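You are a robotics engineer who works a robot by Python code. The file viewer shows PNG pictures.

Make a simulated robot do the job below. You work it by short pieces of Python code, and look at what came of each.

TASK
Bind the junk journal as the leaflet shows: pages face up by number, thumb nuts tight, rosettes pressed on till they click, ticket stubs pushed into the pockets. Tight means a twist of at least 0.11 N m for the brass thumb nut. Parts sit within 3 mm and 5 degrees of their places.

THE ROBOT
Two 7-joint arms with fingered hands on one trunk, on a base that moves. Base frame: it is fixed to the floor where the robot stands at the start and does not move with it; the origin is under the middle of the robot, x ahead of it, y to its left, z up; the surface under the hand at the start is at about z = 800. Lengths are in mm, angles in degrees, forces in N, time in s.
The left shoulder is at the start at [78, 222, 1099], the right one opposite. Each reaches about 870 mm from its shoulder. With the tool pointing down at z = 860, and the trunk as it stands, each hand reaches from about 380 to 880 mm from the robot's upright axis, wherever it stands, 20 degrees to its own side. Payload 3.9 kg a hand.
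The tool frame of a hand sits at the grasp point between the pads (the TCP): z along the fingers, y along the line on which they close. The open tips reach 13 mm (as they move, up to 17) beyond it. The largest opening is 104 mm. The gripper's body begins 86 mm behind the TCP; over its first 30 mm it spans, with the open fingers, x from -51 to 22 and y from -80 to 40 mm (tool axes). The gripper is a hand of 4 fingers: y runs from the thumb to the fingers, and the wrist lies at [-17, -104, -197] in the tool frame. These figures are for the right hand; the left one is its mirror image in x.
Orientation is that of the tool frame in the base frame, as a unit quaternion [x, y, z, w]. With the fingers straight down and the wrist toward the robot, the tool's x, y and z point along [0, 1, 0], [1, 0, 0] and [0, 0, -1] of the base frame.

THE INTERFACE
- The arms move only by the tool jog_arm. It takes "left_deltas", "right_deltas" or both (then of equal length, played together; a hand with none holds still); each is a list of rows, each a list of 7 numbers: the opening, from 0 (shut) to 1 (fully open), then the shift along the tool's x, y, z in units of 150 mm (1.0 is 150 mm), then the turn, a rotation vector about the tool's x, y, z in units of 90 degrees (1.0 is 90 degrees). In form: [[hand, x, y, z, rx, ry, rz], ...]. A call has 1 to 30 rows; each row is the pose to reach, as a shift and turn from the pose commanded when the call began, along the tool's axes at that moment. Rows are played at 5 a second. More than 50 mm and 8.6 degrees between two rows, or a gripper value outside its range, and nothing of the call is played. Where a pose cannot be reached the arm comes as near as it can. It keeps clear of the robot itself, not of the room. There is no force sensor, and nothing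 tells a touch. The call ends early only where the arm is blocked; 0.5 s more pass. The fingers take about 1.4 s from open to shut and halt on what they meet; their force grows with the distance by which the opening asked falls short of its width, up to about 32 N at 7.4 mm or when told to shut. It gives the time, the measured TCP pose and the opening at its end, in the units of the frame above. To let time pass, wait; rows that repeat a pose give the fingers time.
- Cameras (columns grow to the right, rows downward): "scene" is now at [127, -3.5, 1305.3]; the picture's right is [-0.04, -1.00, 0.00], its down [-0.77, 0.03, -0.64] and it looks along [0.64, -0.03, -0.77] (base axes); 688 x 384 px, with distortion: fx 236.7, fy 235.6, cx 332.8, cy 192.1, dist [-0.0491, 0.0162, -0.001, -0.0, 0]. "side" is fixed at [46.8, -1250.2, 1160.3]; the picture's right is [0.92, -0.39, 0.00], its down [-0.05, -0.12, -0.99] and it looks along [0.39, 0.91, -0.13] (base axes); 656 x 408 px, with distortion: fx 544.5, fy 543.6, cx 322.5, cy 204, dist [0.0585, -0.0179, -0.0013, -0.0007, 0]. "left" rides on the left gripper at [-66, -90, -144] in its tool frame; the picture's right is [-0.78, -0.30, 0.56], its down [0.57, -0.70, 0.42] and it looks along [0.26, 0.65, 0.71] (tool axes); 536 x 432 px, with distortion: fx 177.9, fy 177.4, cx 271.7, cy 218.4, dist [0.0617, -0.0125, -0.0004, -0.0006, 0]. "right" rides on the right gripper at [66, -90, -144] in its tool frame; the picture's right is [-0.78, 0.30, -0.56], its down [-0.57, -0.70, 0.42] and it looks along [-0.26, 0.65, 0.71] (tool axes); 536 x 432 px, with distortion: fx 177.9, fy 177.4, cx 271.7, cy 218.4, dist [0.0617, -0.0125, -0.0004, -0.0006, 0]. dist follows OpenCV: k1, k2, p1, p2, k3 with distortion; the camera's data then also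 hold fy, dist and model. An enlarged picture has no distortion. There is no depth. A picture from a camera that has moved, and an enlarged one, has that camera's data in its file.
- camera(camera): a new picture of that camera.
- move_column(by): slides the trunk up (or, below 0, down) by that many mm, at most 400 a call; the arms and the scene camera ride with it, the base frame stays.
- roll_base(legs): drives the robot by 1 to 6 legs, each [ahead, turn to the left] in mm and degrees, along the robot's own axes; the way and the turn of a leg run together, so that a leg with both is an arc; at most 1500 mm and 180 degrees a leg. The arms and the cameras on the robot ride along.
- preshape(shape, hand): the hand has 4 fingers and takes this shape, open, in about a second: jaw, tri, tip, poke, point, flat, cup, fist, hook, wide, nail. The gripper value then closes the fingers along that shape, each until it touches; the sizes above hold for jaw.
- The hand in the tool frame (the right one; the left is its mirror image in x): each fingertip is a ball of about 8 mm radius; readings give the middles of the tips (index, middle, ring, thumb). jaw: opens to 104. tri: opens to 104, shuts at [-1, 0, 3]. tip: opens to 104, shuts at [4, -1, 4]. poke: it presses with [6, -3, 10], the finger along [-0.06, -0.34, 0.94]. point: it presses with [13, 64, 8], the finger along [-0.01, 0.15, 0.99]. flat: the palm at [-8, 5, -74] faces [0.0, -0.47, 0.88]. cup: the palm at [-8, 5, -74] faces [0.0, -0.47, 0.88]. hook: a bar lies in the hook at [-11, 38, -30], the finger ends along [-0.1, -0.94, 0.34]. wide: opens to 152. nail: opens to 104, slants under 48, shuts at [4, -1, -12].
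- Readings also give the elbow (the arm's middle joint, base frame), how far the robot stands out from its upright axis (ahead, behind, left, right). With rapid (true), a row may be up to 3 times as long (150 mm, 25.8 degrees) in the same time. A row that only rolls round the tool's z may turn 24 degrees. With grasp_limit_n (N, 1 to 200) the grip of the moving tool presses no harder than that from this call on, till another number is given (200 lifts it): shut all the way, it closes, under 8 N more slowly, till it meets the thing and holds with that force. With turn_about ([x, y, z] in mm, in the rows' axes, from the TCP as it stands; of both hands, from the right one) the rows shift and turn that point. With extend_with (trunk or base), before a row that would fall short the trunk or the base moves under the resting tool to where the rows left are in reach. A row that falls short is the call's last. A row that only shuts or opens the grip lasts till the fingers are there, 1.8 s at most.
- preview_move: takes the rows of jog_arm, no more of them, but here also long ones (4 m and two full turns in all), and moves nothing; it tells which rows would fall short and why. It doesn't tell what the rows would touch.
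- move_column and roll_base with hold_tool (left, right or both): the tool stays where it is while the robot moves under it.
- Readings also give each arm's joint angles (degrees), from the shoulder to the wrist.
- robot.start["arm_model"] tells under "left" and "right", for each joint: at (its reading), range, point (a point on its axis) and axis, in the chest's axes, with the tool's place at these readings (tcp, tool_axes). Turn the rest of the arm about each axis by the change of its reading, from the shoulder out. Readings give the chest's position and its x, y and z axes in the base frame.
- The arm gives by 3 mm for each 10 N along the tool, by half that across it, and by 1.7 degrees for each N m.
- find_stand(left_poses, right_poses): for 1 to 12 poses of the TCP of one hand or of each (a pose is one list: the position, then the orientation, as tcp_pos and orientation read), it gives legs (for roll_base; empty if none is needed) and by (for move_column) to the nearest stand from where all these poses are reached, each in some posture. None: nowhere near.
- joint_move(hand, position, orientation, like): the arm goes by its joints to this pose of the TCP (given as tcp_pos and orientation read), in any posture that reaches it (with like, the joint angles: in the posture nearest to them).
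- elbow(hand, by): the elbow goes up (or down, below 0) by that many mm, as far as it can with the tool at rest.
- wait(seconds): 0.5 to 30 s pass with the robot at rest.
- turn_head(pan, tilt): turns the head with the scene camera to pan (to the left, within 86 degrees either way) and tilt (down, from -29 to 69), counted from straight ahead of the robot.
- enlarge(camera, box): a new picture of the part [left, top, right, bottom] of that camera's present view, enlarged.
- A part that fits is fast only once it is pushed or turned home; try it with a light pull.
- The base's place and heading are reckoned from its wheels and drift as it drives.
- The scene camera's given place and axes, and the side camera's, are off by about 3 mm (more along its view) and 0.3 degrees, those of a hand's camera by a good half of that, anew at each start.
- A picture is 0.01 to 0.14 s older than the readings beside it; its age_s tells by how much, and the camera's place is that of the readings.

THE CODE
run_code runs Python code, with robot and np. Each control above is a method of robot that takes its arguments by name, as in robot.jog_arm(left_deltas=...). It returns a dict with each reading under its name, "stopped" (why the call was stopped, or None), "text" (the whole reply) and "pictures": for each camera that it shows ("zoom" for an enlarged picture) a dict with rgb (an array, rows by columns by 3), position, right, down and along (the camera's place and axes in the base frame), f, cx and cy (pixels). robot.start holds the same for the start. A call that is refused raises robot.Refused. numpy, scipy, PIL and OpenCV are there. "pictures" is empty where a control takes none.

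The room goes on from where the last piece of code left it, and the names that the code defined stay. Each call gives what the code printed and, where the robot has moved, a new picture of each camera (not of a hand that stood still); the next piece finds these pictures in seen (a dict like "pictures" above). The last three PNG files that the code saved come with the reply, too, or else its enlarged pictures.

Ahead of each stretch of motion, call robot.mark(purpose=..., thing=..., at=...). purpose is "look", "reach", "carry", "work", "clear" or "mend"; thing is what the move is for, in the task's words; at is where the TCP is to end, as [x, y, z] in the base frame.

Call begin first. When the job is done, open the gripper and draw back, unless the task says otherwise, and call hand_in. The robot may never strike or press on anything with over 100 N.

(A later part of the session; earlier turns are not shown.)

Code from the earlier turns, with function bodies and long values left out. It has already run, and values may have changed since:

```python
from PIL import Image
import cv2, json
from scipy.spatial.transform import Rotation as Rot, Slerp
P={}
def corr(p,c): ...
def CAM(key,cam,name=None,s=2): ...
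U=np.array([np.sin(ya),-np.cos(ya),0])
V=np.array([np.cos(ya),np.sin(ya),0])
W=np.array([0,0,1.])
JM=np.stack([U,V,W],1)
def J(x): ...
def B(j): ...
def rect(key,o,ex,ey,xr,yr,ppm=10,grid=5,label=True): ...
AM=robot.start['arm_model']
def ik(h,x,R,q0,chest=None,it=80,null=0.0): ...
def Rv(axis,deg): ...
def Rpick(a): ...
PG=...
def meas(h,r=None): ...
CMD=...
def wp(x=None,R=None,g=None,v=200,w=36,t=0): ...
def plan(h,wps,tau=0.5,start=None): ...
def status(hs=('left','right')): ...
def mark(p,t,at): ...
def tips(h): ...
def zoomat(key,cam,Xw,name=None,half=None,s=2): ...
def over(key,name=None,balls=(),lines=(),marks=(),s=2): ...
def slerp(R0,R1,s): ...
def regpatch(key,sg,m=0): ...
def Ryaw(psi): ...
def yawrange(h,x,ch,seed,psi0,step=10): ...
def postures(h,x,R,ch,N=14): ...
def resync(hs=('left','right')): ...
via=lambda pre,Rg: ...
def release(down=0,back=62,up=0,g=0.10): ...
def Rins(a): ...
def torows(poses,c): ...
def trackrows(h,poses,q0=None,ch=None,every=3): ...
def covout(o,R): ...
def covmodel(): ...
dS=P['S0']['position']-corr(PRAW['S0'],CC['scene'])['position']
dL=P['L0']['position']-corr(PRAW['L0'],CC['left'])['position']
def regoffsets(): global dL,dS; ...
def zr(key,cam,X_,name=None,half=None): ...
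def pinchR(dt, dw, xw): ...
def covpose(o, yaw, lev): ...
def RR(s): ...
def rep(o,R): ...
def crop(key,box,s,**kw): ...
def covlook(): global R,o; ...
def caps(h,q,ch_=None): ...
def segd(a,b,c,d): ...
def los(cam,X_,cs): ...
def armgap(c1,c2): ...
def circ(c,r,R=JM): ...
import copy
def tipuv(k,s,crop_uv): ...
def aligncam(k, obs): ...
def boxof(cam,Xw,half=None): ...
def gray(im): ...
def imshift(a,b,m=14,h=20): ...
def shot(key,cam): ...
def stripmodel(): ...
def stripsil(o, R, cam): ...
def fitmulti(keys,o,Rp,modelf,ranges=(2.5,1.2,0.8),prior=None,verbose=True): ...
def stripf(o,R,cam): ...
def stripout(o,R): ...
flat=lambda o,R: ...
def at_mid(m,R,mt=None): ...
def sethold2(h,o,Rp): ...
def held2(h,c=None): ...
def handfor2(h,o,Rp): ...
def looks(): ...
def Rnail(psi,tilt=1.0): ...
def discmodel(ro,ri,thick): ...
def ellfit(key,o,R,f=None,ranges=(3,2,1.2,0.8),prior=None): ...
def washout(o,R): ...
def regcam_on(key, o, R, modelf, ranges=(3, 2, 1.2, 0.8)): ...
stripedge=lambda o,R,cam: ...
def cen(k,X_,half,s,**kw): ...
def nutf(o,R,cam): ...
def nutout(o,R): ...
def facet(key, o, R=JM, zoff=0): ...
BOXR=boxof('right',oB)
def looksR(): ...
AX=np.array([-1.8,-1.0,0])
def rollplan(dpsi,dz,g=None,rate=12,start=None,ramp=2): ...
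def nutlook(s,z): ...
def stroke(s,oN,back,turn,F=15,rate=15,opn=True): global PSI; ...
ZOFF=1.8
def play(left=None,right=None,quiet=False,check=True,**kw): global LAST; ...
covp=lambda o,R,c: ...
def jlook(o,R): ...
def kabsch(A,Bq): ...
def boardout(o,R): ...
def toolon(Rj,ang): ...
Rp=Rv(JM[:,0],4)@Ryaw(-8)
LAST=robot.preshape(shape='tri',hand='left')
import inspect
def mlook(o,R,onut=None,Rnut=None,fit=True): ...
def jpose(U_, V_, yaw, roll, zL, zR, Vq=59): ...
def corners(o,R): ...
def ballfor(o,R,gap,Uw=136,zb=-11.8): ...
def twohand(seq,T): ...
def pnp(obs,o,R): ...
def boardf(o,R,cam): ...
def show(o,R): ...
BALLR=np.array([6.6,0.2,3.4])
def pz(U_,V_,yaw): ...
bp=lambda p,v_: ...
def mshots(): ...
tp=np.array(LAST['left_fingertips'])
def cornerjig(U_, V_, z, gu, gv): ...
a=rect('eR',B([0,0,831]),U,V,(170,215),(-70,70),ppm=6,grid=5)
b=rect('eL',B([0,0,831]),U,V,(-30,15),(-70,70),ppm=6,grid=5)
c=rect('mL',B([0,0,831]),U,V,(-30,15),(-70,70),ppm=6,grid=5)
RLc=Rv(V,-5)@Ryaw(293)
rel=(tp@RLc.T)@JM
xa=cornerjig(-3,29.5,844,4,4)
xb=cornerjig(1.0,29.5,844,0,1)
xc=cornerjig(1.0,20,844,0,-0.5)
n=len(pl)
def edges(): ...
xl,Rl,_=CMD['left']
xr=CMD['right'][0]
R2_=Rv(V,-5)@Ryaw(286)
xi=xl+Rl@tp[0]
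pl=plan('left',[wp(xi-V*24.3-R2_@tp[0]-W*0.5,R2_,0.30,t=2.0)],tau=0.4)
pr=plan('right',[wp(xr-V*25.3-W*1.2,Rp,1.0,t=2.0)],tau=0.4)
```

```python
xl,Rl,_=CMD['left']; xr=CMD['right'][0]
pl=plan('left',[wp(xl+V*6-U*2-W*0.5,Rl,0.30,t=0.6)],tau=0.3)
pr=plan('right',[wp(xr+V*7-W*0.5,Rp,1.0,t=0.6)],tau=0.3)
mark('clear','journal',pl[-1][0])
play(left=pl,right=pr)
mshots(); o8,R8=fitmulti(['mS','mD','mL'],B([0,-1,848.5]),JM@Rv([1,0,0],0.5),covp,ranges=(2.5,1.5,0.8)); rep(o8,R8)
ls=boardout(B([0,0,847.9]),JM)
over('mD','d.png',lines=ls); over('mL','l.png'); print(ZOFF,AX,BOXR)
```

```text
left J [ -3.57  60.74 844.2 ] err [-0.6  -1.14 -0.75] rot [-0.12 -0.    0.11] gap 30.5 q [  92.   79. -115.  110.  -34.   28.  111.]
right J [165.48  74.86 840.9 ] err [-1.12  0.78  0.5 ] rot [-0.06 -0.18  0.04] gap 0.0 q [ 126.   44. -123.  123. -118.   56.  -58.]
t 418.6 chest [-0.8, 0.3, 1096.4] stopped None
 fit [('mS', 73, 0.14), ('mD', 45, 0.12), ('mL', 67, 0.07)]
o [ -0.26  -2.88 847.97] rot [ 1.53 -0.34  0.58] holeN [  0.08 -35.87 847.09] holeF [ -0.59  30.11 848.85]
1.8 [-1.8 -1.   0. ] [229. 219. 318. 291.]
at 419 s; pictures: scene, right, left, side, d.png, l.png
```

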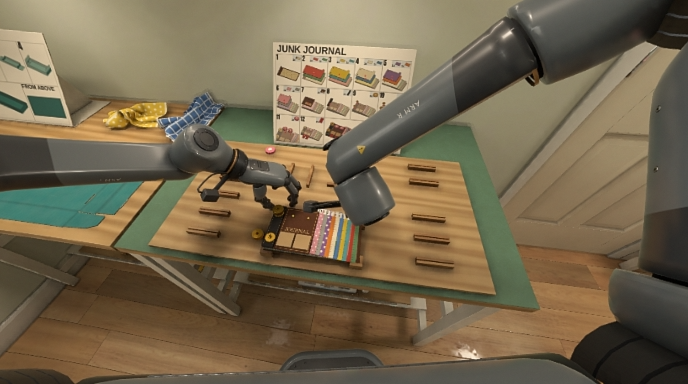

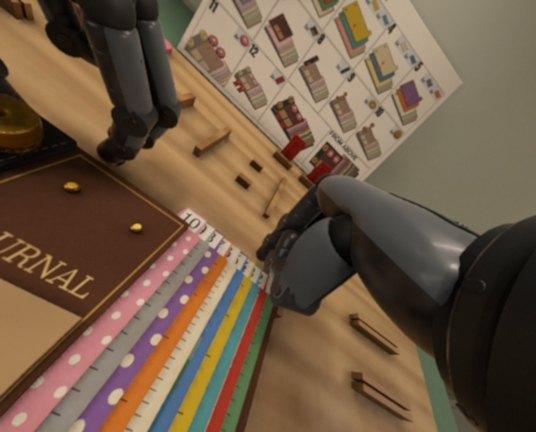

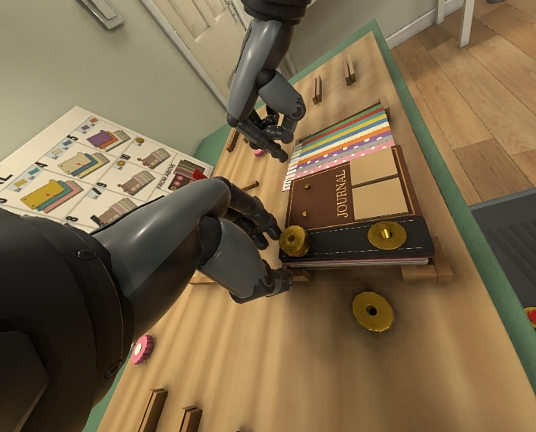

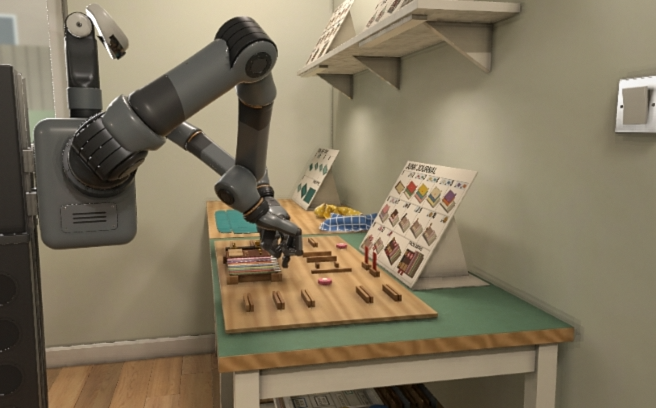

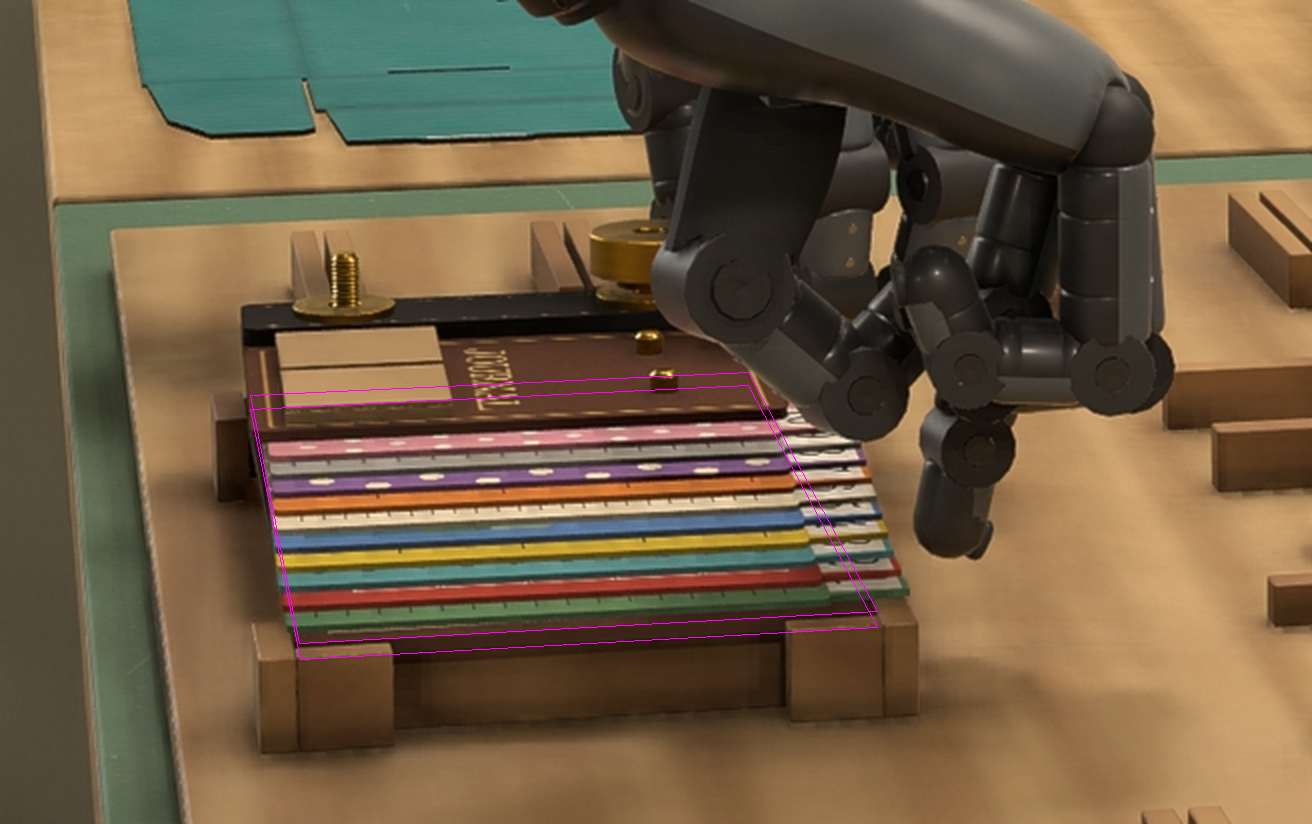

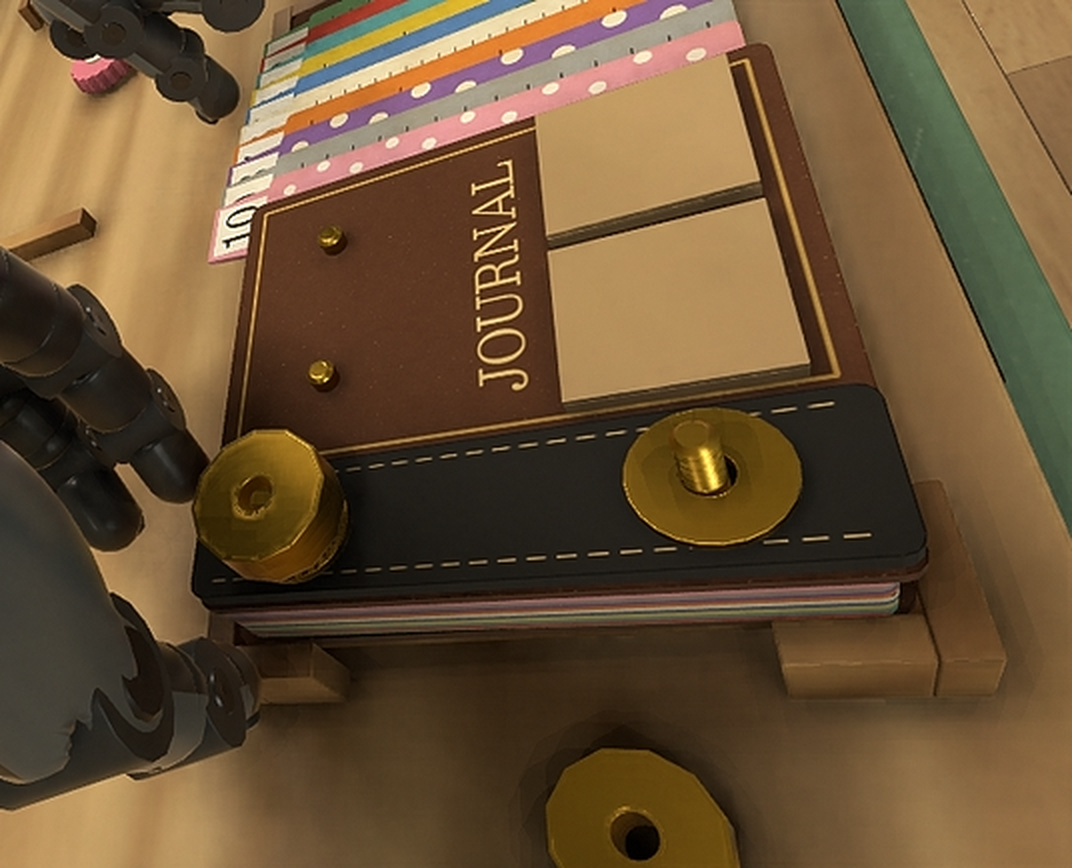

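```python
print({n:{k:(np.round(v,1) if not isinstance(v,str) else v) for k,v in PG[n].items() if k in('L','tab','t')} for n in PG}); print(PG[1].keys())
oB=B([0,-0.6,847.8])
def pageouts(o):
    ls=[]
    for n in range(1,11):
        L=PG[n]['L']-13.2; z=-16.8+1.5*n
        ls.append(o+np.array([[L-9.5,-51,z],[L,-51,z],[L,51,z],[L-9.5,51,z]])@JM.T)
    return ls
zr('pS','scene',[B([-15,-60,835]),B([-15,20,850]),B([200,20,835]),B([200,-60,831])]); zoomat('pD','side',[B([0,-60,848]),B([200,70,828]),B([200,-60,828])])
over('pS','s.png',lines=pageouts(oB)+boardout(oB+W*0.1,JM)[:1]+covout(oB,JM)); over('pD','d.png',lines=pageouts(oB)+covout(oB,JM))
```

```text
{1: {'L': np.float64(202.6)}, 2: {'L': np.float64(193.2)}, 3: {'L': np.float64(183.8)}, 4: {'L': np.float64(174.2)}, 5: {'L': np.float64(164.6)}, 6: {'L': np.int64(155)}, 7: {'L': np.float64(145.4)}, 8: {'L': np.float64(135.8)}, 9: {'L': np.float64(126.2)}, 10: {'L': np.int64(117)}}
dict_keys(['c', 'l', 'L', 'v', 'lean'])
at 419 s; pictures: s.png, d.png
```

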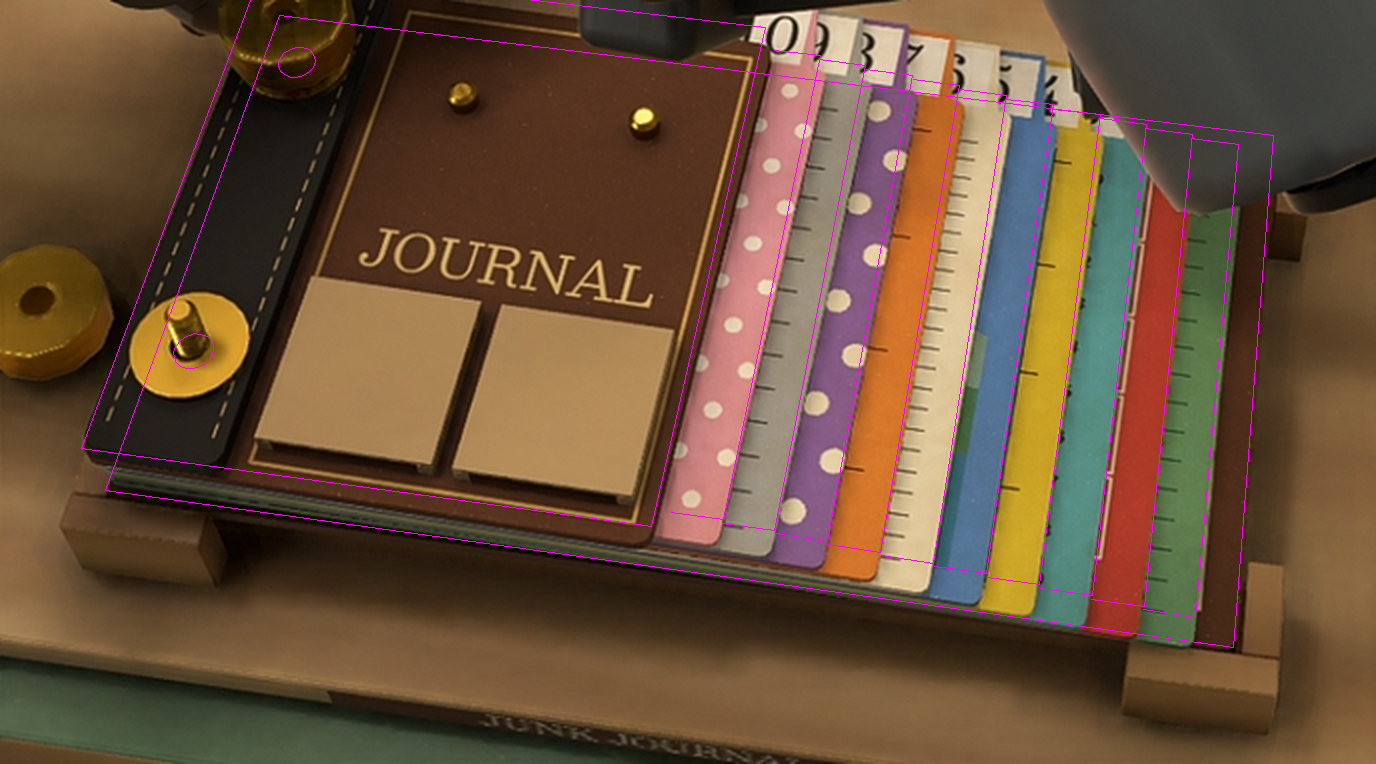

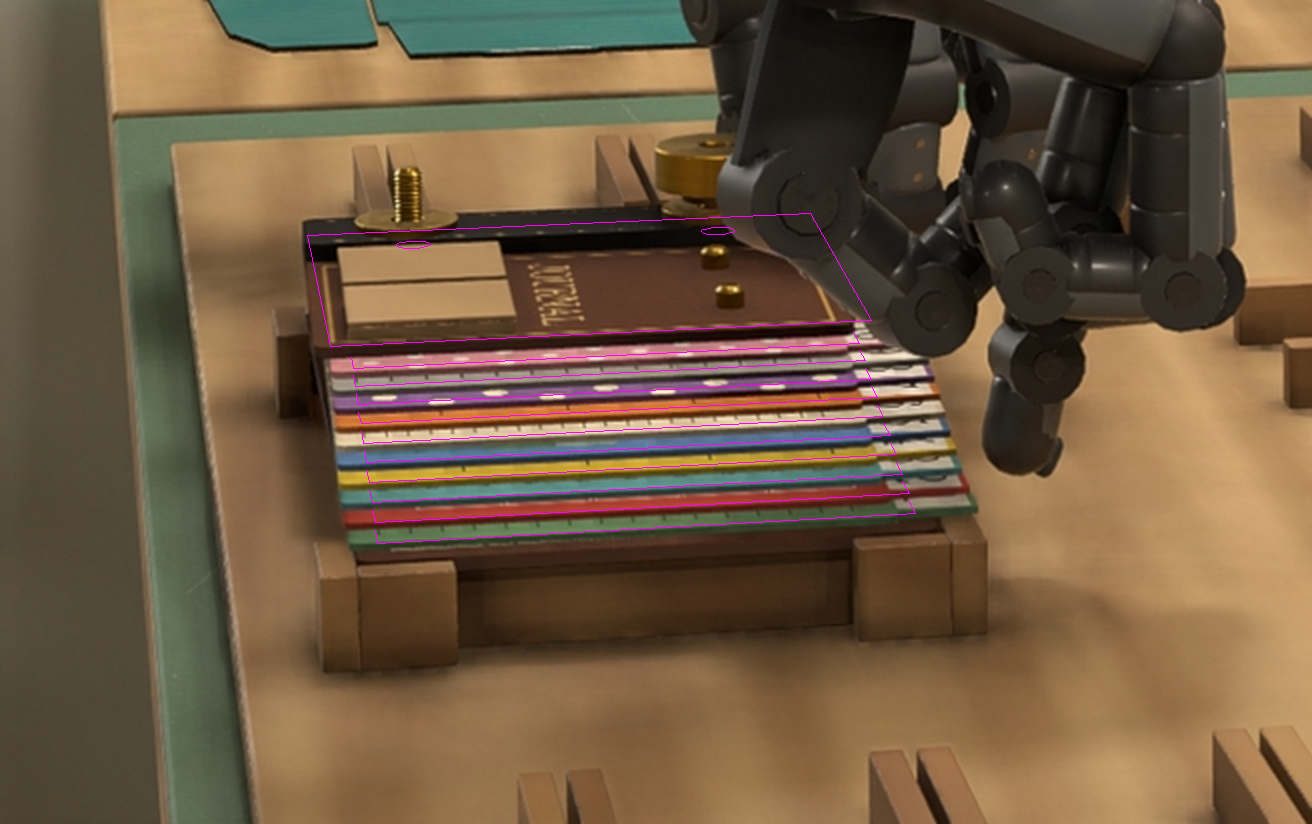

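```python
ch=np.array(LAST['chest position']); q0=np.array(LAST['right_joint angles'],float); print(AM['right']['range'],AM['left']['range'])
def scan(h,xball,tool,psis,Rt=np.eye(3),q=None):
    out=[]; q=np.array(LAST[h+'_joint angles'] if q is None else q,float)
    for ps in psis:
        R=Rt@Ryaw(ps); q,e,m,el=ik(h,xball-R@tool,R,q,ch,it=50,null=0.1); out.append((ps,round(e,1),round(m),q.round().astype(int).tolist()))
    return out
for name,xb in (('edge',B([150,-64,838])),('hold',B([180,0,840]))):
  for tn,Rt in (('vert',np.eye(3)),('lean right 20',Rv(V,20)),('lean far 20',Rv(U,-20)),('both',Rv(V,20)@Rv(U,-15))):
    print(name,tn)
    for r_ in scan('right',xb,BALLR,range(-10,100,20),Rt): print('  ',r_)
```

```text
[[-66.0, 170.0], [-23.0, 147.0], [-147.0, 147.0], [2.0, 144.0], [-164.0, 164.0], [-115.0, 115.0], [-172.0, 172.0]] [[-66.0, 170.0], [-23.0, 147.0], [-147.0, 147.0], [2.0, 144.0], [-164.0, 164.0], [-115.0, 115.0], [-172.0, 172.0]]
edge vert
   (-10, np.float64(0.0), 8, [122, 36, -108, 136, -111, 73, -42])
   (10, np.float64(0.0), 2, [118, 47, -107, 142, -123, 66, -60])
   (30, np.float64(2.2), 0, [107, 61, -104, 144, -130, 56, -88])
   (50, np.float64(0.0), 3, [101, 70, -103, 141, -123, 40, -120])
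   (70, np.float64(0.0), 7, [103, 72, -112, 134, -98, 23, -165])
   (90, np.float64(201.4), 0, [51, 66, -60, 126, -88, 53, -172])
edge lean right 20
   (-10, np.float64(52.4), 0, [120, 45, -113, 144, -135, 67, -20])
   (10, np.float64(135.4), 0, [112, 60, -115, 144, -153, 61, -42])
   (30, np.float64(135.7), 0, [71, 84, -84, 144, -153, 44, -90])
   (50, np.float64(17.8), 0, [55, 86, -71, 144, -136, 24, -130])
   (70, np.float64(0.0), 6, [100, 80, -118, 138, -132, 1, -140])
   (90, np.float64(0.0), 12, [117, 68, -132, 132, -142, -15, -136])
edge lean far 20
   (-10, np.float64(0.0), 15, [110, 52, -104, 129, -98, 65, -70])
   (10, np.float64(0.0), 11, [99, 62, -98, 133, -105, 59, -92])
   (30, np.float64(0.0), 12, [89, 70, -93, 132, -102, 48, -121])
   (50, np.float64(0.0), 15, [75, 73, -85, 128, -89, 41, -157])
   (70, np.float64(98.4), 0, [36, 59, -46, 120, -89, 64, -172])
   (90, np.float64(232.4), 0, [27, 42, -34, 110, -89, 82, -172])
edge both
   (-10, np.float64(0.0), 1, [104, 66, -105, 143, -122, 53, -55])
   (10, np.float64(5.8), 0, [85, 78, -93, 144, -129, 44, -82])
   (30, np.float64(0.0), 4, [76, 84, -90, 140, -121, 26, -115])
   (50, np.float64(42.0), 0, [36, 81, -59, 132, -88, 26, -172])
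   (70, np.float64(228.9), 0, [7, 49, -24, 122, -89, 61, -172])
   (90, np.float64(345.6), 0, [10, 33, -20, 112, -89, 80, -172])
hold vert
   (-10, np.float64(0.0), 9, [116, 53, -110, 135, -118, 71, -57])
   (10, np.float64(0.0), 5, [105, 66, -104, 139, -127, 63, -82])
   (30, np.float64(0.0), 6, [95, 76, -98, 138, -125, 48, -111])
   (50, np.float64(0.0), 11, [95, 80, -103, 133, -108, 32, -148])
   (70, np.float64(128.8), 0, [58, 78, -68, 125, -88, 42, -172])
   (90, np.float64(279.2), 0, [35, 58, -39, 114, -89, 69, -172])
hold lean right 20
   (-10, np.float64(18.9), 0, [104, 71, -108, 144, -139, 61, -49])
   (10, np.float64(40.5), 0, [79, 85, -89, 144, -146, 48, -78])
   (30, np.float64(0.0), 2, [60, 90, -74, 142, -138, 29, -110])
   (50, np.float64(0.0), 10, [96, 88, -116, 134, -123, 4, -138])
   (70, np.float64(0.0), 11, [118, 76, -136, 128, -141, -13, -126])
   (90, np.float64(0.0), 8, [122, 67, -139, 122, -149, -27, -129])
hold lean far 20
   (-10, np.float64(0.0), 19, [105, 63, -105, 125, -98, 64, -86])
   (10, np.float64(0.0), 18, [92, 72, -95, 126, -101, 57, -110])
   (30, np.float64(0.0), 20, [81, 77, -88, 124, -93, 47, -141])
   (50, np.float64(14.6), 0, [55, 74, -64, 119, -84, 52, -172])
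   (70, np.float64(162.2), 0, [29, 53, -33, 109, -89, 76, -172])
   (90, np.float64(283.5), 0, [29, 38, -26, 98, -89, 91, -172])
hold both
   (-10, np.float64(0.0), 8, [98, 79, -105, 136, -115, 46, -77])
   (10, np.float64(0.0), 9, [83, 86, -95, 135, -114, 33, -106])
   (30, np.float64(0.0), 15, [70, 89, -90, 129, -90, 20, -154])
   (50, np.float64(129.7), 0, [9, 59, -22, 120, -89, 54, -172])
   (70, np.float64(272.0), 0, [9, 39, -14, 110, -89, 75, -172])
   (90, np.float64(381.1), 0, [15, 28, -12, 99, -89, 90, -172])
at 419 s; pictures: none, as the robot has not moved
```

```python
xb=B([185,0,840])
for tx in (0,-6,-10):
  for ty in (0,-10,-20,10):
    q=np.array(LAST['right_joint angles'],float); row=[]
    for ps in (10,20,30,40,50):
        R=Ryaw(ps)@Rv([1,0,0],tx)@Rv([0,1,0],ty); q,e,m,el=ik('right',xb-R@BALLR,R,q,ch,it=50,null=0.1); row.append((ps,int(e),int(m),int(q[5])))
    print(tx,ty,(JM.T@-R[:,2]).round(2),row)
for nm,vv in (('F',32.4),('N',-33.6)):
    print(nm)
    for r_ in scan('left',B([0,vv,866]),np.array([1.8,-1,0]),range(290,-61,-20)): print('  ',r_)
```

```text
0 0 [0. 0. 1.] [(10, 0, 4, 59), (20, 0, 3, 56), (30, 0, 5, 49), (40, 0, 7, 41), (50, 0, 10, 33)]
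0 -10 [-0.08 -0.15  0.98] [(10, 0, 7, 66), (20, 0, 5, 64), (30, 0, 4, 59), (40, 0, 4, 52), (50, 0, 5, 42)]
0 -20 [-0.17 -0.3   0.94] [(10, 0, 12, 72), (20, 0, 8, 71), (30, 0, 5, 67), (40, 0, 2, 61), (50, 0, 1, 53)]
0 10 [0.08 0.15 0.98] [(10, 0, 2, 50), (20, 0, 4, 44), (30, 0, 7, 37), (40, 0, 12, 31), (50, 0, 1, 32)]
-6 0 [ 0.09 -0.05  0.99] [(10, 0, 0, 63), (20, 7, 0, 57), (30, 0, 0, 49), (40, 0, 3, 38), (50, 0, 7, 27)]
-6 -10 [ 0.01 -0.2   0.98] [(10, 0, 4, 69), (20, 0, 1, 66), (30, 4, 0, 60), (40, 2, 0, 51), (50, 0, 1, 41)]
-6 -20 [-0.08 -0.35  0.93] [(10, 0, 9, 74), (20, 0, 5, 72), (30, 0, 1, 68), (40, 17, 0, 62), (50, 30, 0, 53)]
-6 10 [0.17 0.1  0.98] [(10, 27, 0, 54), (20, 0, 0, 45), (30, 0, 4, 35), (40, 0, 9, 25), (50, 12, 0, 23)]
-10 0 [ 0.15 -0.08  0.98] [(10, 20, 0, 66), (20, 45, 0, 59), (30, 30, 0, 49), (40, 0, 1, 37), (50, 0, 6, 25)]
-10 -10 [ 0.06 -0.24  0.97] [(10, 0, 3, 71), (20, 8, 0, 68), (30, 41, 0, 61), (40, 41, 0, 51), (50, 4, 0, 39)]
-10 -20 [-0.02 -0.38  0.93] [(10, 0, 8, 76), (20, 0, 3, 73), (30, 5, 0, 69), (40, 51, 0, 63), (50, 69, 0, 53)]
-10 10 [0.23 0.07 0.97] [(10, 65, 0, 57), (20, 39, 0, 46), (30, 0, 1, 35), (40, 0, 7, 23), (50, 33, 0, 19)]
F
   (290, np.float64(0.0), 27, [92, 84, -108, 117, -57, 31, 137])
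   (270, np.float64(0.0), 34, [79, 80, -93, 110, -50, 46, 114])
   (250, np.float64(0.0), 42, [75, 73, -86, 102, -49, 61, 97])
   (230, np.float64(0.0), 40, [75, 66, -84, 95, -49, 75, 82])
   (210, np.float64(0.0), 29, [80, 60, -88, 89, -50, 86, 67])
   (190, np.float64(0.0), 22, [87, 54, -95, 85, -50, 93, 51])
   (170, np.float64(0.0), 17, [94, 49, -102, 84, -52, 98, 34])
   (150, np.float64(0.0), 16, [100, 45, -108, 85, -56, 99, 19])
   (130, np.float64(0.0), 16, [105, 43, -111, 88, -62, 99, 4])
   (110, np.float64(0.0), 18, [109, 42, -113, 94, -70, 97, -9])
   (90, np.float64(0.0), 21, [112, 43, -112, 101, -80, 94, -21])
   (70, np.float64(0.0), 25, [113, 47, -111, 109, -90, 90, -32])
   (50, np.float64(0.0), 27, [112, 52, -108, 117, -101, 86, -45])
   (30, np.float64(0.0), 20, [108, 60, -104, 124, -112, 80, -61])
   (10, np.float64(0.0), 14, [102, 70, -99, 130, -120, 71, -81])
   (-10, np.float64(0.0), 13, [94, 79, -94, 131, -120, 57, -105])
   (-30, np.float64(0.0), 16, [89, 84, -93, 128, -110, 42, -136])
   (-50, np.float64(30.8), 0, [75, 86, -83, 122, -89, 37, -172])
N
   (290, np.float64(0.0), 14, [89, 95, -105, 130, -66, 31, 143])
   (270, np.float64(0.0), 20, [76, 91, -91, 124, -55, 43, 117])
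   (250, np.float64(0.0), 27, [70, 84, -84, 117, -52, 58, 100])
   (230, np.float64(0.0), 34, [70, 76, -81, 110, -52, 71, 86])
   (210, np.float64(0.0), 33, [75, 69, -84, 105, -53, 82, 72])
   (190, np.float64(0.0), 25, [82, 64, -90, 102, -54, 90, 58])
   (170, np.float64(0.0), 21, [91, 58, -98, 100, -55, 94, 42])
   (150, np.float64(0.0), 19, [98, 53, -105, 101, -59, 96, 27])
   (130, np.float64(0.0), 19, [105, 50, -109, 104, -64, 96, 13])
   (110, np.float64(0.0), 20, [110, 48, -111, 108, -71, 95, 0])
   (90, np.float64(0.0), 22, [113, 48, -112, 114, -79, 93, -11])
   (70, np.float64(0.0), 22, [115, 50, -111, 122, -89, 90, -23])
   (50, np.float64(0.0), 15, [115, 55, -109, 129, -100, 87, -36])
   (30, np.float64(0.0), 7, [112, 63, -107, 137, -112, 82, -52])
   (10, np.float64(0.0), 2, [105, 74, -102, 142, -121, 74, -73])
   (-10, np.float64(6.1), 0, [95, 86, -95, 144, -123, 60, -99])
   (-30, np.float64(0.0), 2, [87, 94, -91, 142, -115, 44, -131])
   (-50, np.float64(5.0), 0, [78, 97, -88, 136, -93, 34, -172])
at 419 s; pictures: none, as the robot has not moved
```

```python
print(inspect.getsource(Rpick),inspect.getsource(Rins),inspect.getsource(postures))
ch0=np.array(LAST['chest position'])
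def scan2(h,xball,tool,Rs,ch_,q=None):
    out=[]; q=np.array(LAST[h+'_joint angles'] if q is None else q,float)
    for k,R in Rs:
        q,e,m,el=ik(h,xball-R@tool,R,q,ch_,it=50,null=0.1); out.append('%s:%s/%d'%(k,int(m) if e<1 else 'X',q[5]))
    return ' '.join(out)
for nm,d in (('back60',[-60,0,0]),('back90',[-90,0,0]),('up70',[0,0,70]),('back60 up40',[-60,0,40])):
    c=ch0+d; print(nm)
    for pn,vv in (('F',32.4),('N',-33.6)): print('  L',pn,scan2('left',B([0,vv,866]),np.array([1.8,-1,0]),[(p,Ryaw(p)) for p in range(290,-61,-20)],c))
    print('  R hold',scan2('right',B([185,0,840]),BALLR,[(p,Ryaw(p)@Rv([1,0,0],-8)) for p in (0,10,20,30,40,50,60)],c))
    print('  L rosL',scan2('left',B([-111,285,822]),np.zeros(3),[(p,Ryaw(p)) for p in range(-20,141,20)],c,q=[90,50,-100,60,-80,80,-40]))
    print('  R rosR',scan2('right',B([248,153,822]),np.zeros(3),[(p,Ryaw(p)) for p in range(40,-141,-20)],c))
```

```text
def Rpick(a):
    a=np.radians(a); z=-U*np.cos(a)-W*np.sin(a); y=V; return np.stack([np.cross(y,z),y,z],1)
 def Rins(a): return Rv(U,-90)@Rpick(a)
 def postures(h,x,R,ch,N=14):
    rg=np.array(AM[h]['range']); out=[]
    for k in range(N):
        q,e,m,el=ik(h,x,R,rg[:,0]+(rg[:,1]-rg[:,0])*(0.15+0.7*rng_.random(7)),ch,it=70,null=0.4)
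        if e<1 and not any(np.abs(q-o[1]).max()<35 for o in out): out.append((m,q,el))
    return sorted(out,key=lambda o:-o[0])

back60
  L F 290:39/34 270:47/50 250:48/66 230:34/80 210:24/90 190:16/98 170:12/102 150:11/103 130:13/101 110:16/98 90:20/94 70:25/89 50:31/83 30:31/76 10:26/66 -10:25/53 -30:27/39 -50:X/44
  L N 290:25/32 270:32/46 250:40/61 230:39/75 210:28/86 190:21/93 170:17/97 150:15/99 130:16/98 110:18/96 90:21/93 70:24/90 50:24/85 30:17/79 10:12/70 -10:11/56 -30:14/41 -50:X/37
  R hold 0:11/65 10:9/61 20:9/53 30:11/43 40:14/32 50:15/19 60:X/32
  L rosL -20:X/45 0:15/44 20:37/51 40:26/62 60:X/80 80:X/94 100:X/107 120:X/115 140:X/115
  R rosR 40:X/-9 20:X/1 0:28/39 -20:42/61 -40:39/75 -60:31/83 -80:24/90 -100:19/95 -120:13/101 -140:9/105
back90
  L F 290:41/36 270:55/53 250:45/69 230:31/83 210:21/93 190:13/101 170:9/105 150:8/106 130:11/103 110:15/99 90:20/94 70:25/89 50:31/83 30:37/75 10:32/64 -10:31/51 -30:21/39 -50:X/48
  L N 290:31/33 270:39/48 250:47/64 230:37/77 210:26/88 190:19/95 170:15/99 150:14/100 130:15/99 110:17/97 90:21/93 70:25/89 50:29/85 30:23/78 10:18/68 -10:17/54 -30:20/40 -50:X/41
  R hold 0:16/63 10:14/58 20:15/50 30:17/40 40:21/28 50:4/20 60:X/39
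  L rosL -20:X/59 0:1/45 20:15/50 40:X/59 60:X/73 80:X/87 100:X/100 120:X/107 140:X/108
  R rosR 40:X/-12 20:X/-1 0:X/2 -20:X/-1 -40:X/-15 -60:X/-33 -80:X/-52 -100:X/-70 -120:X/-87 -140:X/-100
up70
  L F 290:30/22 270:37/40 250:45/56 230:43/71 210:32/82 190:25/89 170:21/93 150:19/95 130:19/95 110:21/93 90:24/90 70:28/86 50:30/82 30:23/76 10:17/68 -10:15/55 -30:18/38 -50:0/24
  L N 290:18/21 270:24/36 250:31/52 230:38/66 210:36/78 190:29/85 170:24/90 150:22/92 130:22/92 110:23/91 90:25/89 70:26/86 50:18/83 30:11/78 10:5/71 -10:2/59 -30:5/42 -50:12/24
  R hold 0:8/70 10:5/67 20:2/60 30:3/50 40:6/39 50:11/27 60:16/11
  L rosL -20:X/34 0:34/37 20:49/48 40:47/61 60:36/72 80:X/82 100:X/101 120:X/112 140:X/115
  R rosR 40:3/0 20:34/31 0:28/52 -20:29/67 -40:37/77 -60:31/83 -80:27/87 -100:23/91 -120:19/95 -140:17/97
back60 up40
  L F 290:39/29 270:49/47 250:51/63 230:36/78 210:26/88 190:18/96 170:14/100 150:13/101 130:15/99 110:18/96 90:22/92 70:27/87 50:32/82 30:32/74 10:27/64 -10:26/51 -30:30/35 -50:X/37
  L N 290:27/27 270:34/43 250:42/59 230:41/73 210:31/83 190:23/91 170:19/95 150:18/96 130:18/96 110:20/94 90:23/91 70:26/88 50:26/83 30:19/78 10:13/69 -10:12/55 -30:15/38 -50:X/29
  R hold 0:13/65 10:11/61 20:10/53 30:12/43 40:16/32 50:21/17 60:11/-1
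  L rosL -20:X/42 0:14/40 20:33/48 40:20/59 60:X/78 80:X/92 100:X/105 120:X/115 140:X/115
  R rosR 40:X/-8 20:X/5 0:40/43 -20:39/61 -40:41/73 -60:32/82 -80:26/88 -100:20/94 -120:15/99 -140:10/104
at 419 s; pictures: none, as the robot has not moved
```

```python
xl,Rl,_=CMD['left']; xr=CMD['right'][0]
RH=Ryaw(38)@Rv([1,0,0],-9)
pl=plan('left',[wp(xl+W*35,Rl,0.36,v=70),wp(B([-11,88,897]),Ryaw(283),0.42,v=70)],tau=0.4)
Rm=slerp(Rp,RH,0.35)
pr=plan('right',[wp(xr+W*18,Rp,1.0,v=60),wp(B([172,60,866])-Rm@BALLR,Rm,1.0,v=70)],tau=0.4)
mark('clear','journal',pl[-1][0])
play(left=pl,right=pr)
CAM('b0','scene'); zr('b0L','scene',[B([-200,-40,812]),B([-200,260,812]),B([0,260,812]),B([0,-60,812])]); zr('b0R','scene',[B([200,-70,812]),B([380,260,812]),B([200,260,812]),B([380,-70,812])]); zr('b0C','scene',[B([-50,-75,812]),B([220,-75,812]),B([100,30,850])])
xl0=meas('left')[0]; xr0=meas('right')[0]; CMD0=copy.deepcopy(CMD)
mark('reach','far thumb nut',xl0-np.array([60,0,0]))
LAST=robot.roll_base(legs=[[-60,0]]); print(LAST['text'])
print(meas('left')[0]-xl0,meas('right')[0]-xr0)
```

```text
left J [-12.02  89.56 896.5 ] err [-1.02  1.56 -0.5 ] rot [-0.11 -0.03 -0.14] gap 42.5 q [ 102.   77. -115.  105.  -37.   38.  116.]
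right J [177.73  62.95 869.6 ] err [-0.71  1.31  0.28] rot [ 0.38 -0.16 -0.05] gap 0.0 q [ 132.   54. -127.  132. -126.   47.  -67.]
t 420.4 chest [-0.7, 0.6, 1096.8] stopped None
clock: 422.0
left_tcp_pos: [448.7, 111.5, 897.0]
left_orientation: [0.994, 0.112, -0.001, 0.0]
left_finger_gap: 42.5
left_shape: tri
left_fingertips: [[-8.9, 30.1, 3.4], [10.7, 28.9, 3.8], [29.7, -6.1, -53.9], [0.0, -30.7, 3.3]]
left_joint angles: [101.5, 76.6, -115.2, 104.7, -36.8, 38.1, 116.4]
left_elbow: [201.6, 429.6, 1212.0]
right_tcp_pos: [388.0, -71.5, 868.8]
right_orientation: [0.655, 0.754, 0.039, 0.033]
right_finger_gap: 0.0
right_shape: poke
right_fingertips: [[6.8, -1.4, 3.1], [-10.8, -4.2, -46.1], [-29.9, -7.3, -54.1], [7.2, -4.1, -40.1]]
right_joint angles: [132.2, 54.4, -127.3, 132.5, -126.1, 46.8, -67.1]
right_elbow: [220.3, -316.8, 1321.9]
trunk travel left (down, up): [-550.0, 390.0]
robot x, y, heading: [-60.9, 1.9, -0.1]
stands out: [570.0, 235.0, 515.0, 391.0]
chest position: [-58.2, -0.2, 1097.6]
chest axes: [[1.0, -0.0004, -0.0016], [0.0004, 1.0, -0.0001], [0.0016, 0.0001, 1.0]]
head pan, tilt: [-2.5, 50.1]
[-59.7  -0.1   0.5] [-58.7  -1.7  -0.8]
at 422 s; pictures: scene, right, left, side, 1219_zoom.png, 1221_zoom.png, 1223_zoom.png
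```

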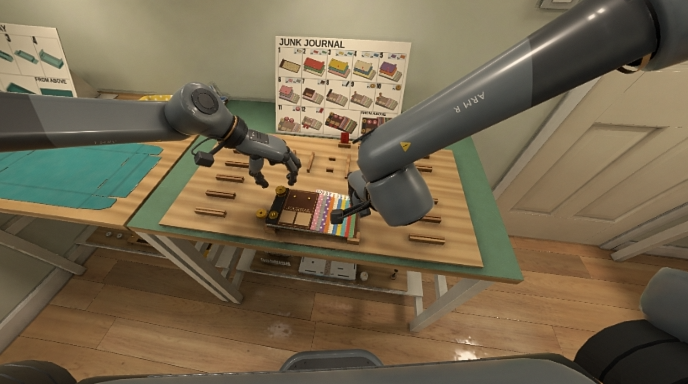

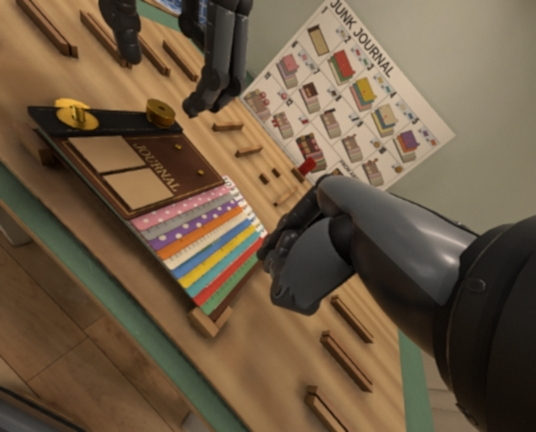

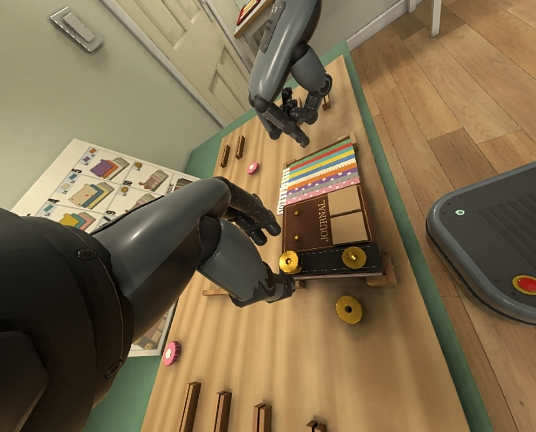

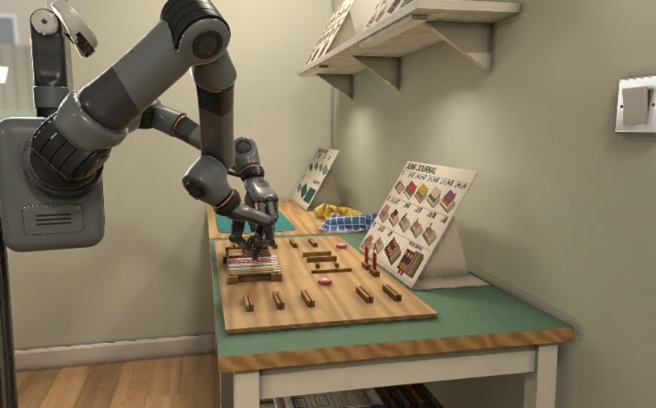

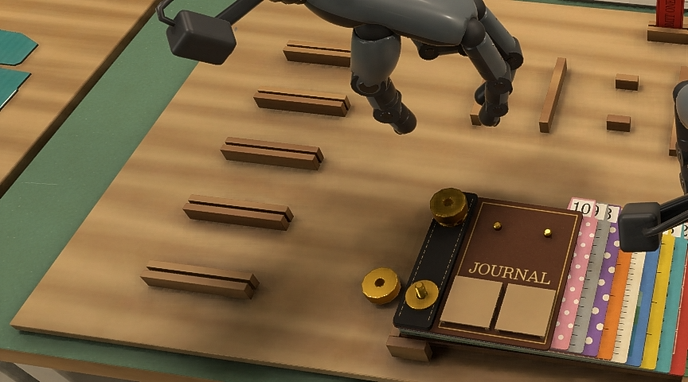

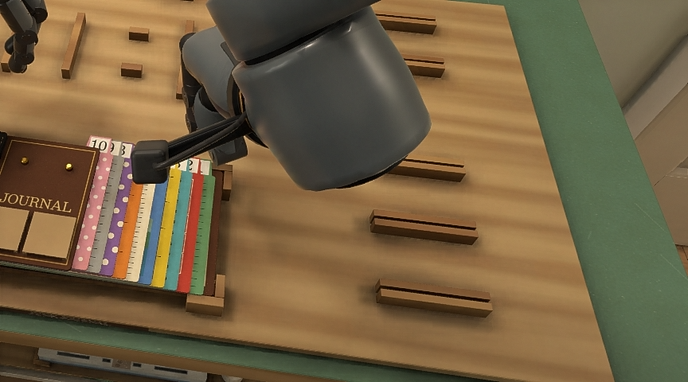

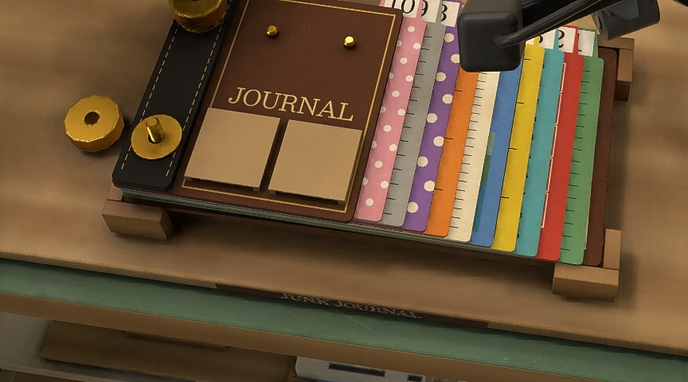

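```python
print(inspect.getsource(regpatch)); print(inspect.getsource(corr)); print(dS,dL)
zr('b1L','scene',[B([-200,-40,812]),B([-200,260,812]),B([0,260,812]),B([0,-60,812])]); zr('b1R','scene',[B([200,-70,812]),B([380,260,812]),B([200,260,812]),B([380,-70,812])]); zr('b1C','scene',[B([-50,-75,812]),B([220,-75,812]),B([100,30,850])])
print(P['b0C']['position'],P['b1C']['position'],P['b0C']['along'],P['b1C']['along'])
def patchshift(k0,k1,c,half,ppm=4):
    a=rect(k0,B(c),U,V,(-half[0],half[0]),(-half[1],half[1]),ppm,grid=0); b=rect(k1,B(c),U,V,(-half[0],half[0]),(-half[1],half[1]),ppm,grid=0)
    a=cv2.GaussianBlur(a.astype(np.float32).mean(2),(0,0),1.5); b=cv2.GaussianBlur(b.astype(np.float32).mean(2),(0,0),1.5)
    M=np.eye(2,3,dtype=np.float32); cc,M=cv2.findTransformECC(a,b,M,cv2.MOTION_TRANSLATION,(3,100,1e-6),None,1)
    return np.array([M[0,2],-M[1,2]])/ppm,round(cc,3)
for c,h_ in (([52,-3,847.8],(32,9)),([150,-20,837.7],(15,25)),([-44.3,-14.7,824],(11,11)),([0,-33,853.5],(13,13)),([195,-55,831],(9,7))):
    print(c,patchshift('b0C','b1C',c,h_))
for c,h_ in (([-150,0,811.6],(50,40)),([-100,100,811.6],(30,40))):
    print(c,patchshift('b0L','b1L',c,h_))
for c,h_ in (([260,0,811.6],(30,50)),):
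    print(c,patchshift('b0R','b1R',c,h_))
```

```text
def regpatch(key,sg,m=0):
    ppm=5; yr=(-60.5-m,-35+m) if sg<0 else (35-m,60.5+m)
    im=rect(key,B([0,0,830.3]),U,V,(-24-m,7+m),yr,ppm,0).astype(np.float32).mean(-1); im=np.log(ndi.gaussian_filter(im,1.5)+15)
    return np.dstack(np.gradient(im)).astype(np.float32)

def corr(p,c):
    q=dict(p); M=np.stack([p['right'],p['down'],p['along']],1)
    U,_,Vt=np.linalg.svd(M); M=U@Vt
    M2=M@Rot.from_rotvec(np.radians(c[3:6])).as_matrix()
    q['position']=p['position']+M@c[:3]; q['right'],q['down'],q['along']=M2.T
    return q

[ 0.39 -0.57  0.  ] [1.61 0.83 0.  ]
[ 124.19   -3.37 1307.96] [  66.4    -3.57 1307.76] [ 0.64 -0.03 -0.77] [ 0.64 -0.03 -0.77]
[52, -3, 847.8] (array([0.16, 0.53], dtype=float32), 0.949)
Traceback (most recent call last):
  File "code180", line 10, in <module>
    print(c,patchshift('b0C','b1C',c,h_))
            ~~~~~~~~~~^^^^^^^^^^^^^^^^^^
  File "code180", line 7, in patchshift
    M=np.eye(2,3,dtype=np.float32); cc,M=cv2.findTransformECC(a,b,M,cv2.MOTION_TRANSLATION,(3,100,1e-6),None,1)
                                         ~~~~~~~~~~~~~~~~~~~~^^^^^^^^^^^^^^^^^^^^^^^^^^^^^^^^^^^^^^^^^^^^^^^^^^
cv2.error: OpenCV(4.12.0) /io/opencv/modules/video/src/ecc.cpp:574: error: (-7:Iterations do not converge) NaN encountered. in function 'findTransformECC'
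at 422 s; pictures: 1227_zoom.png, 1229_zoom.png, 1231_zoom.png
```

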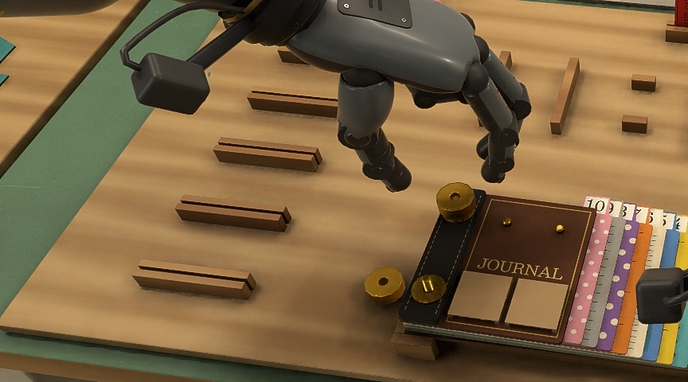

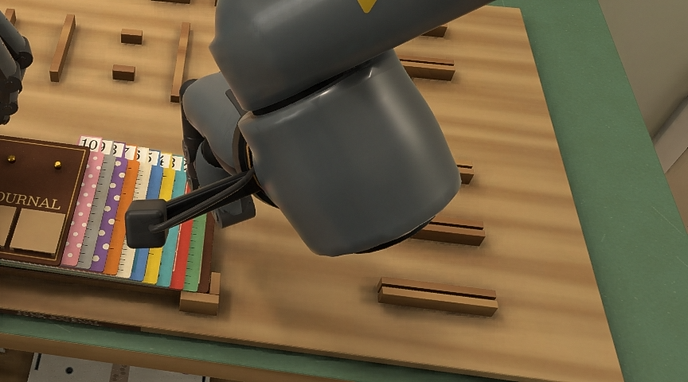

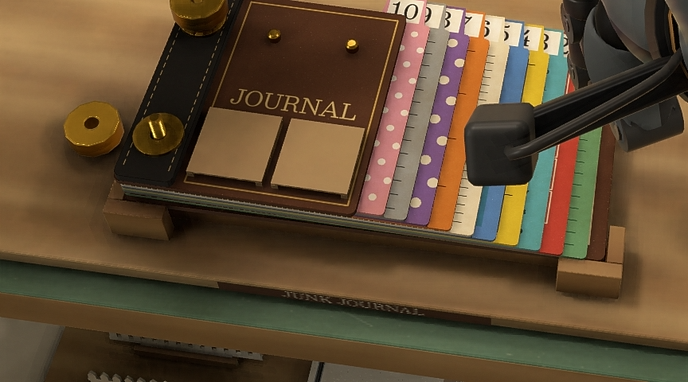

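```python
for k,c,h_ in (('C',[52,-3,847.8],(32,9)),('C',[-44.3,-14.7,824],(9,9)),('C',[190,-58,831],(14,5)),('C',[105,-20,845.5],(8,25)),('C',[-8,-59,831],(14,4)),('L',[52,-3,847.8],(32,9))):
    try: print(k,c,patchshift('b0'+k,'b1'+k,c,h_))
    except Exception as e: print(c,'fail')
```

```text
C [52, -3, 847.8] (array([0.16, 0.53], dtype=float32), 0.949)
C [-44.3, -14.7, 824] (array([0.24, 0.53], dtype=float32), 0.944)
C [190, -58, 831] (array([-0.  ,  0.63], dtype=float32), 0.993)
C [105, -20, 845.5] (array([0.08, 0.39], dtype=float32), 0.941)
C [-8, -59, 831] (array([1.81, 0.64], dtype=float32), 0.954)
L [52, -3, 847.8] (array([0.14, 0.53], dtype=float32), 0.946)
at 422 s; pictures: none, as the robot has not moved
```

```python
for h in CMD: CMD[h]=[CMD0[h][0]+np.array([-58.3,0.05,0]),CMD0[h][1],CMD0[h][2]]
status()
nF=B([0,32.4,866.6])
zoomat('nD','side',[nF]); zr('nS','scene',[nF]); zoomat('nL','left',[nF]); zoomat('nR','right',[nF])
a=facet('nL',nF); print(a)
nF1,RnF=fitmulti(['nD','nS','nL'],nF,Rv(W,a[0])@JM,nutf,ranges=(2,1.2,0.6),prior=lambda o_,R_: R_[:2,2]*50); print(J(nF1),np.degrees(Rot.from_matrix(JM.T@RnF).as_rotvec()))
nF2,RnF2=fitmulti(['nD','nS'],nF1,RnF,nutf,ranges=(2,1.2,0.6),prior=lambda o_,R_: R_[:2,2]*50); print(J(nF2),np.degrees(Rot.from_matrix(JM.T@RnF2).as_rotvec()))
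Image.fromarray(np.hstack([cen(k,nF1,200,2,lines=nutout(nF2,RnF)) for k in ('nD','nS','nL','nR')])).save('n.png')
```

```text
left J [ -0.74  30.94 897.  ] err [-0.61  0.22  0.  ] rot [-0.11 -0.03 -0.14] gap 42.5 q [ 102.   77. -115.  105.  -37.   38.  116.]
right J [190.4    5.61 868.8 ] err [ 1.08  1.25 -0.52] rot [ 0.22 -0.2  -0.05] gap 0.0 q [ 132.   54. -127.  132. -126.   47.  -67.]
t 422.0 chest [-58.2, -0.2, 1097.6] stopped None
(np.float64(10.269536858234408), np.float64(0.13415269532047142), np.int64(63))
 fit [('nD', 12, 0.18), ('nS', 53, 0.21), ('nL', 50, 0.16)]
[  1.66  31.4  867.68] [ 0.06 -0.04 16.47]
 fit [('nD', 17, 0.14), ('nS', 56, 0.1)]
[  1.46  31.27 867.99] [ 0.15 -0.01 21.12]
at 422 s; pictures: n.png
```

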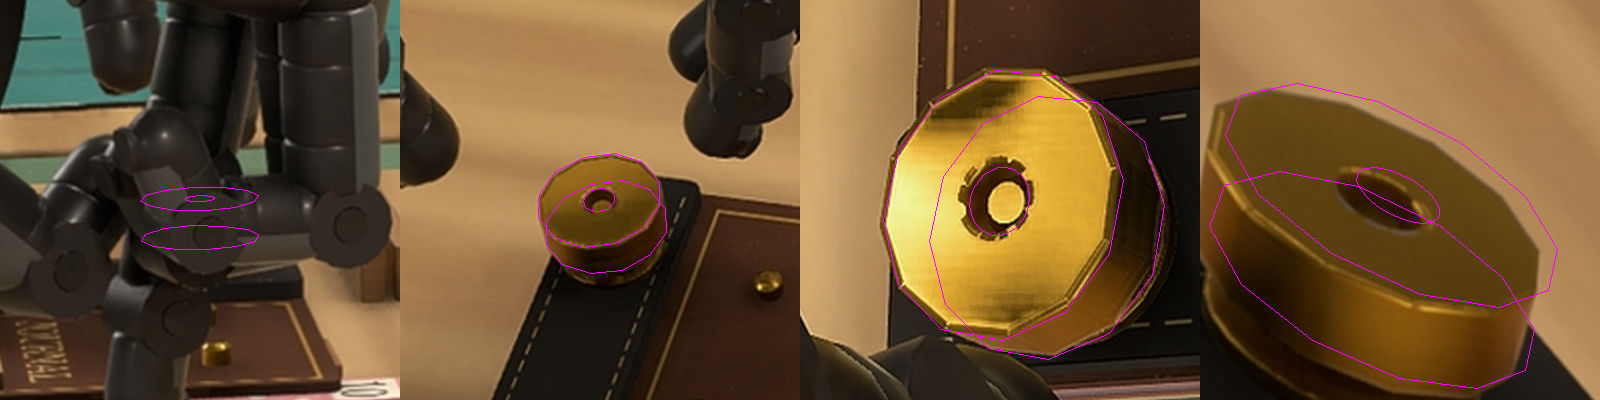

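```python
BALLR=np.array([6.8,-0.5,3.2])
xb0=B([185.3,-4,838.3])
pr=plan('right',[wp(xb0+W*10-RH@BALLR,RH,1.0,v=60),wp(xb0-RH@BALLR,RH,1.0,v=20),wp(t=0.3),wp(xb0+V*6.5-RH@BALLR,RH,1.0,v=8)],tau=0.3)
mark('mend','pages',pr[-1][0])
play(right=pr); print(J(tips('right')[0]),LAST['right_fingertips'])
def pagecheck(o):
    zr('pS','scene',[B([-15,-60,835]),B([-15,20,850]),B([200,20,835]),B([200,-60,831])]); zoomat('pD','side',[B([0,-60,848]),B([200,70,828]),B([200,-60,828])])
    over('pS','s.png',lines=pageouts(o)+boardout(o+W*0.1,JM)[:1]+covout(o,JM)); over('pD','d.png',lines=pageouts(o)+covout(o,JM)+boardout(o+W*0.1,JM)[:1])
pagecheck(B([0,-0.6,847.8]))
```

```text
right J [190.94   5.41 843.9 ] err [ 1.16 -2.21  2.36] rot [ 0.24 -0.25 -0.03] gap 0.0 q [ 114.   72. -121.  132. -139.   27. -102.]
t 424.9 chest [-60.2, 0.7, 1097.7] stopped None
[185.53   0.46 841.25] [[7.3, 0.4, 2.7], [-10.8, -4.2, -46.1], [-29.9, -7.3, -54.1], [7.2, -4.1, -40.1]]
at 425 s; pictures: scene, right, side, s.png, d.png
```

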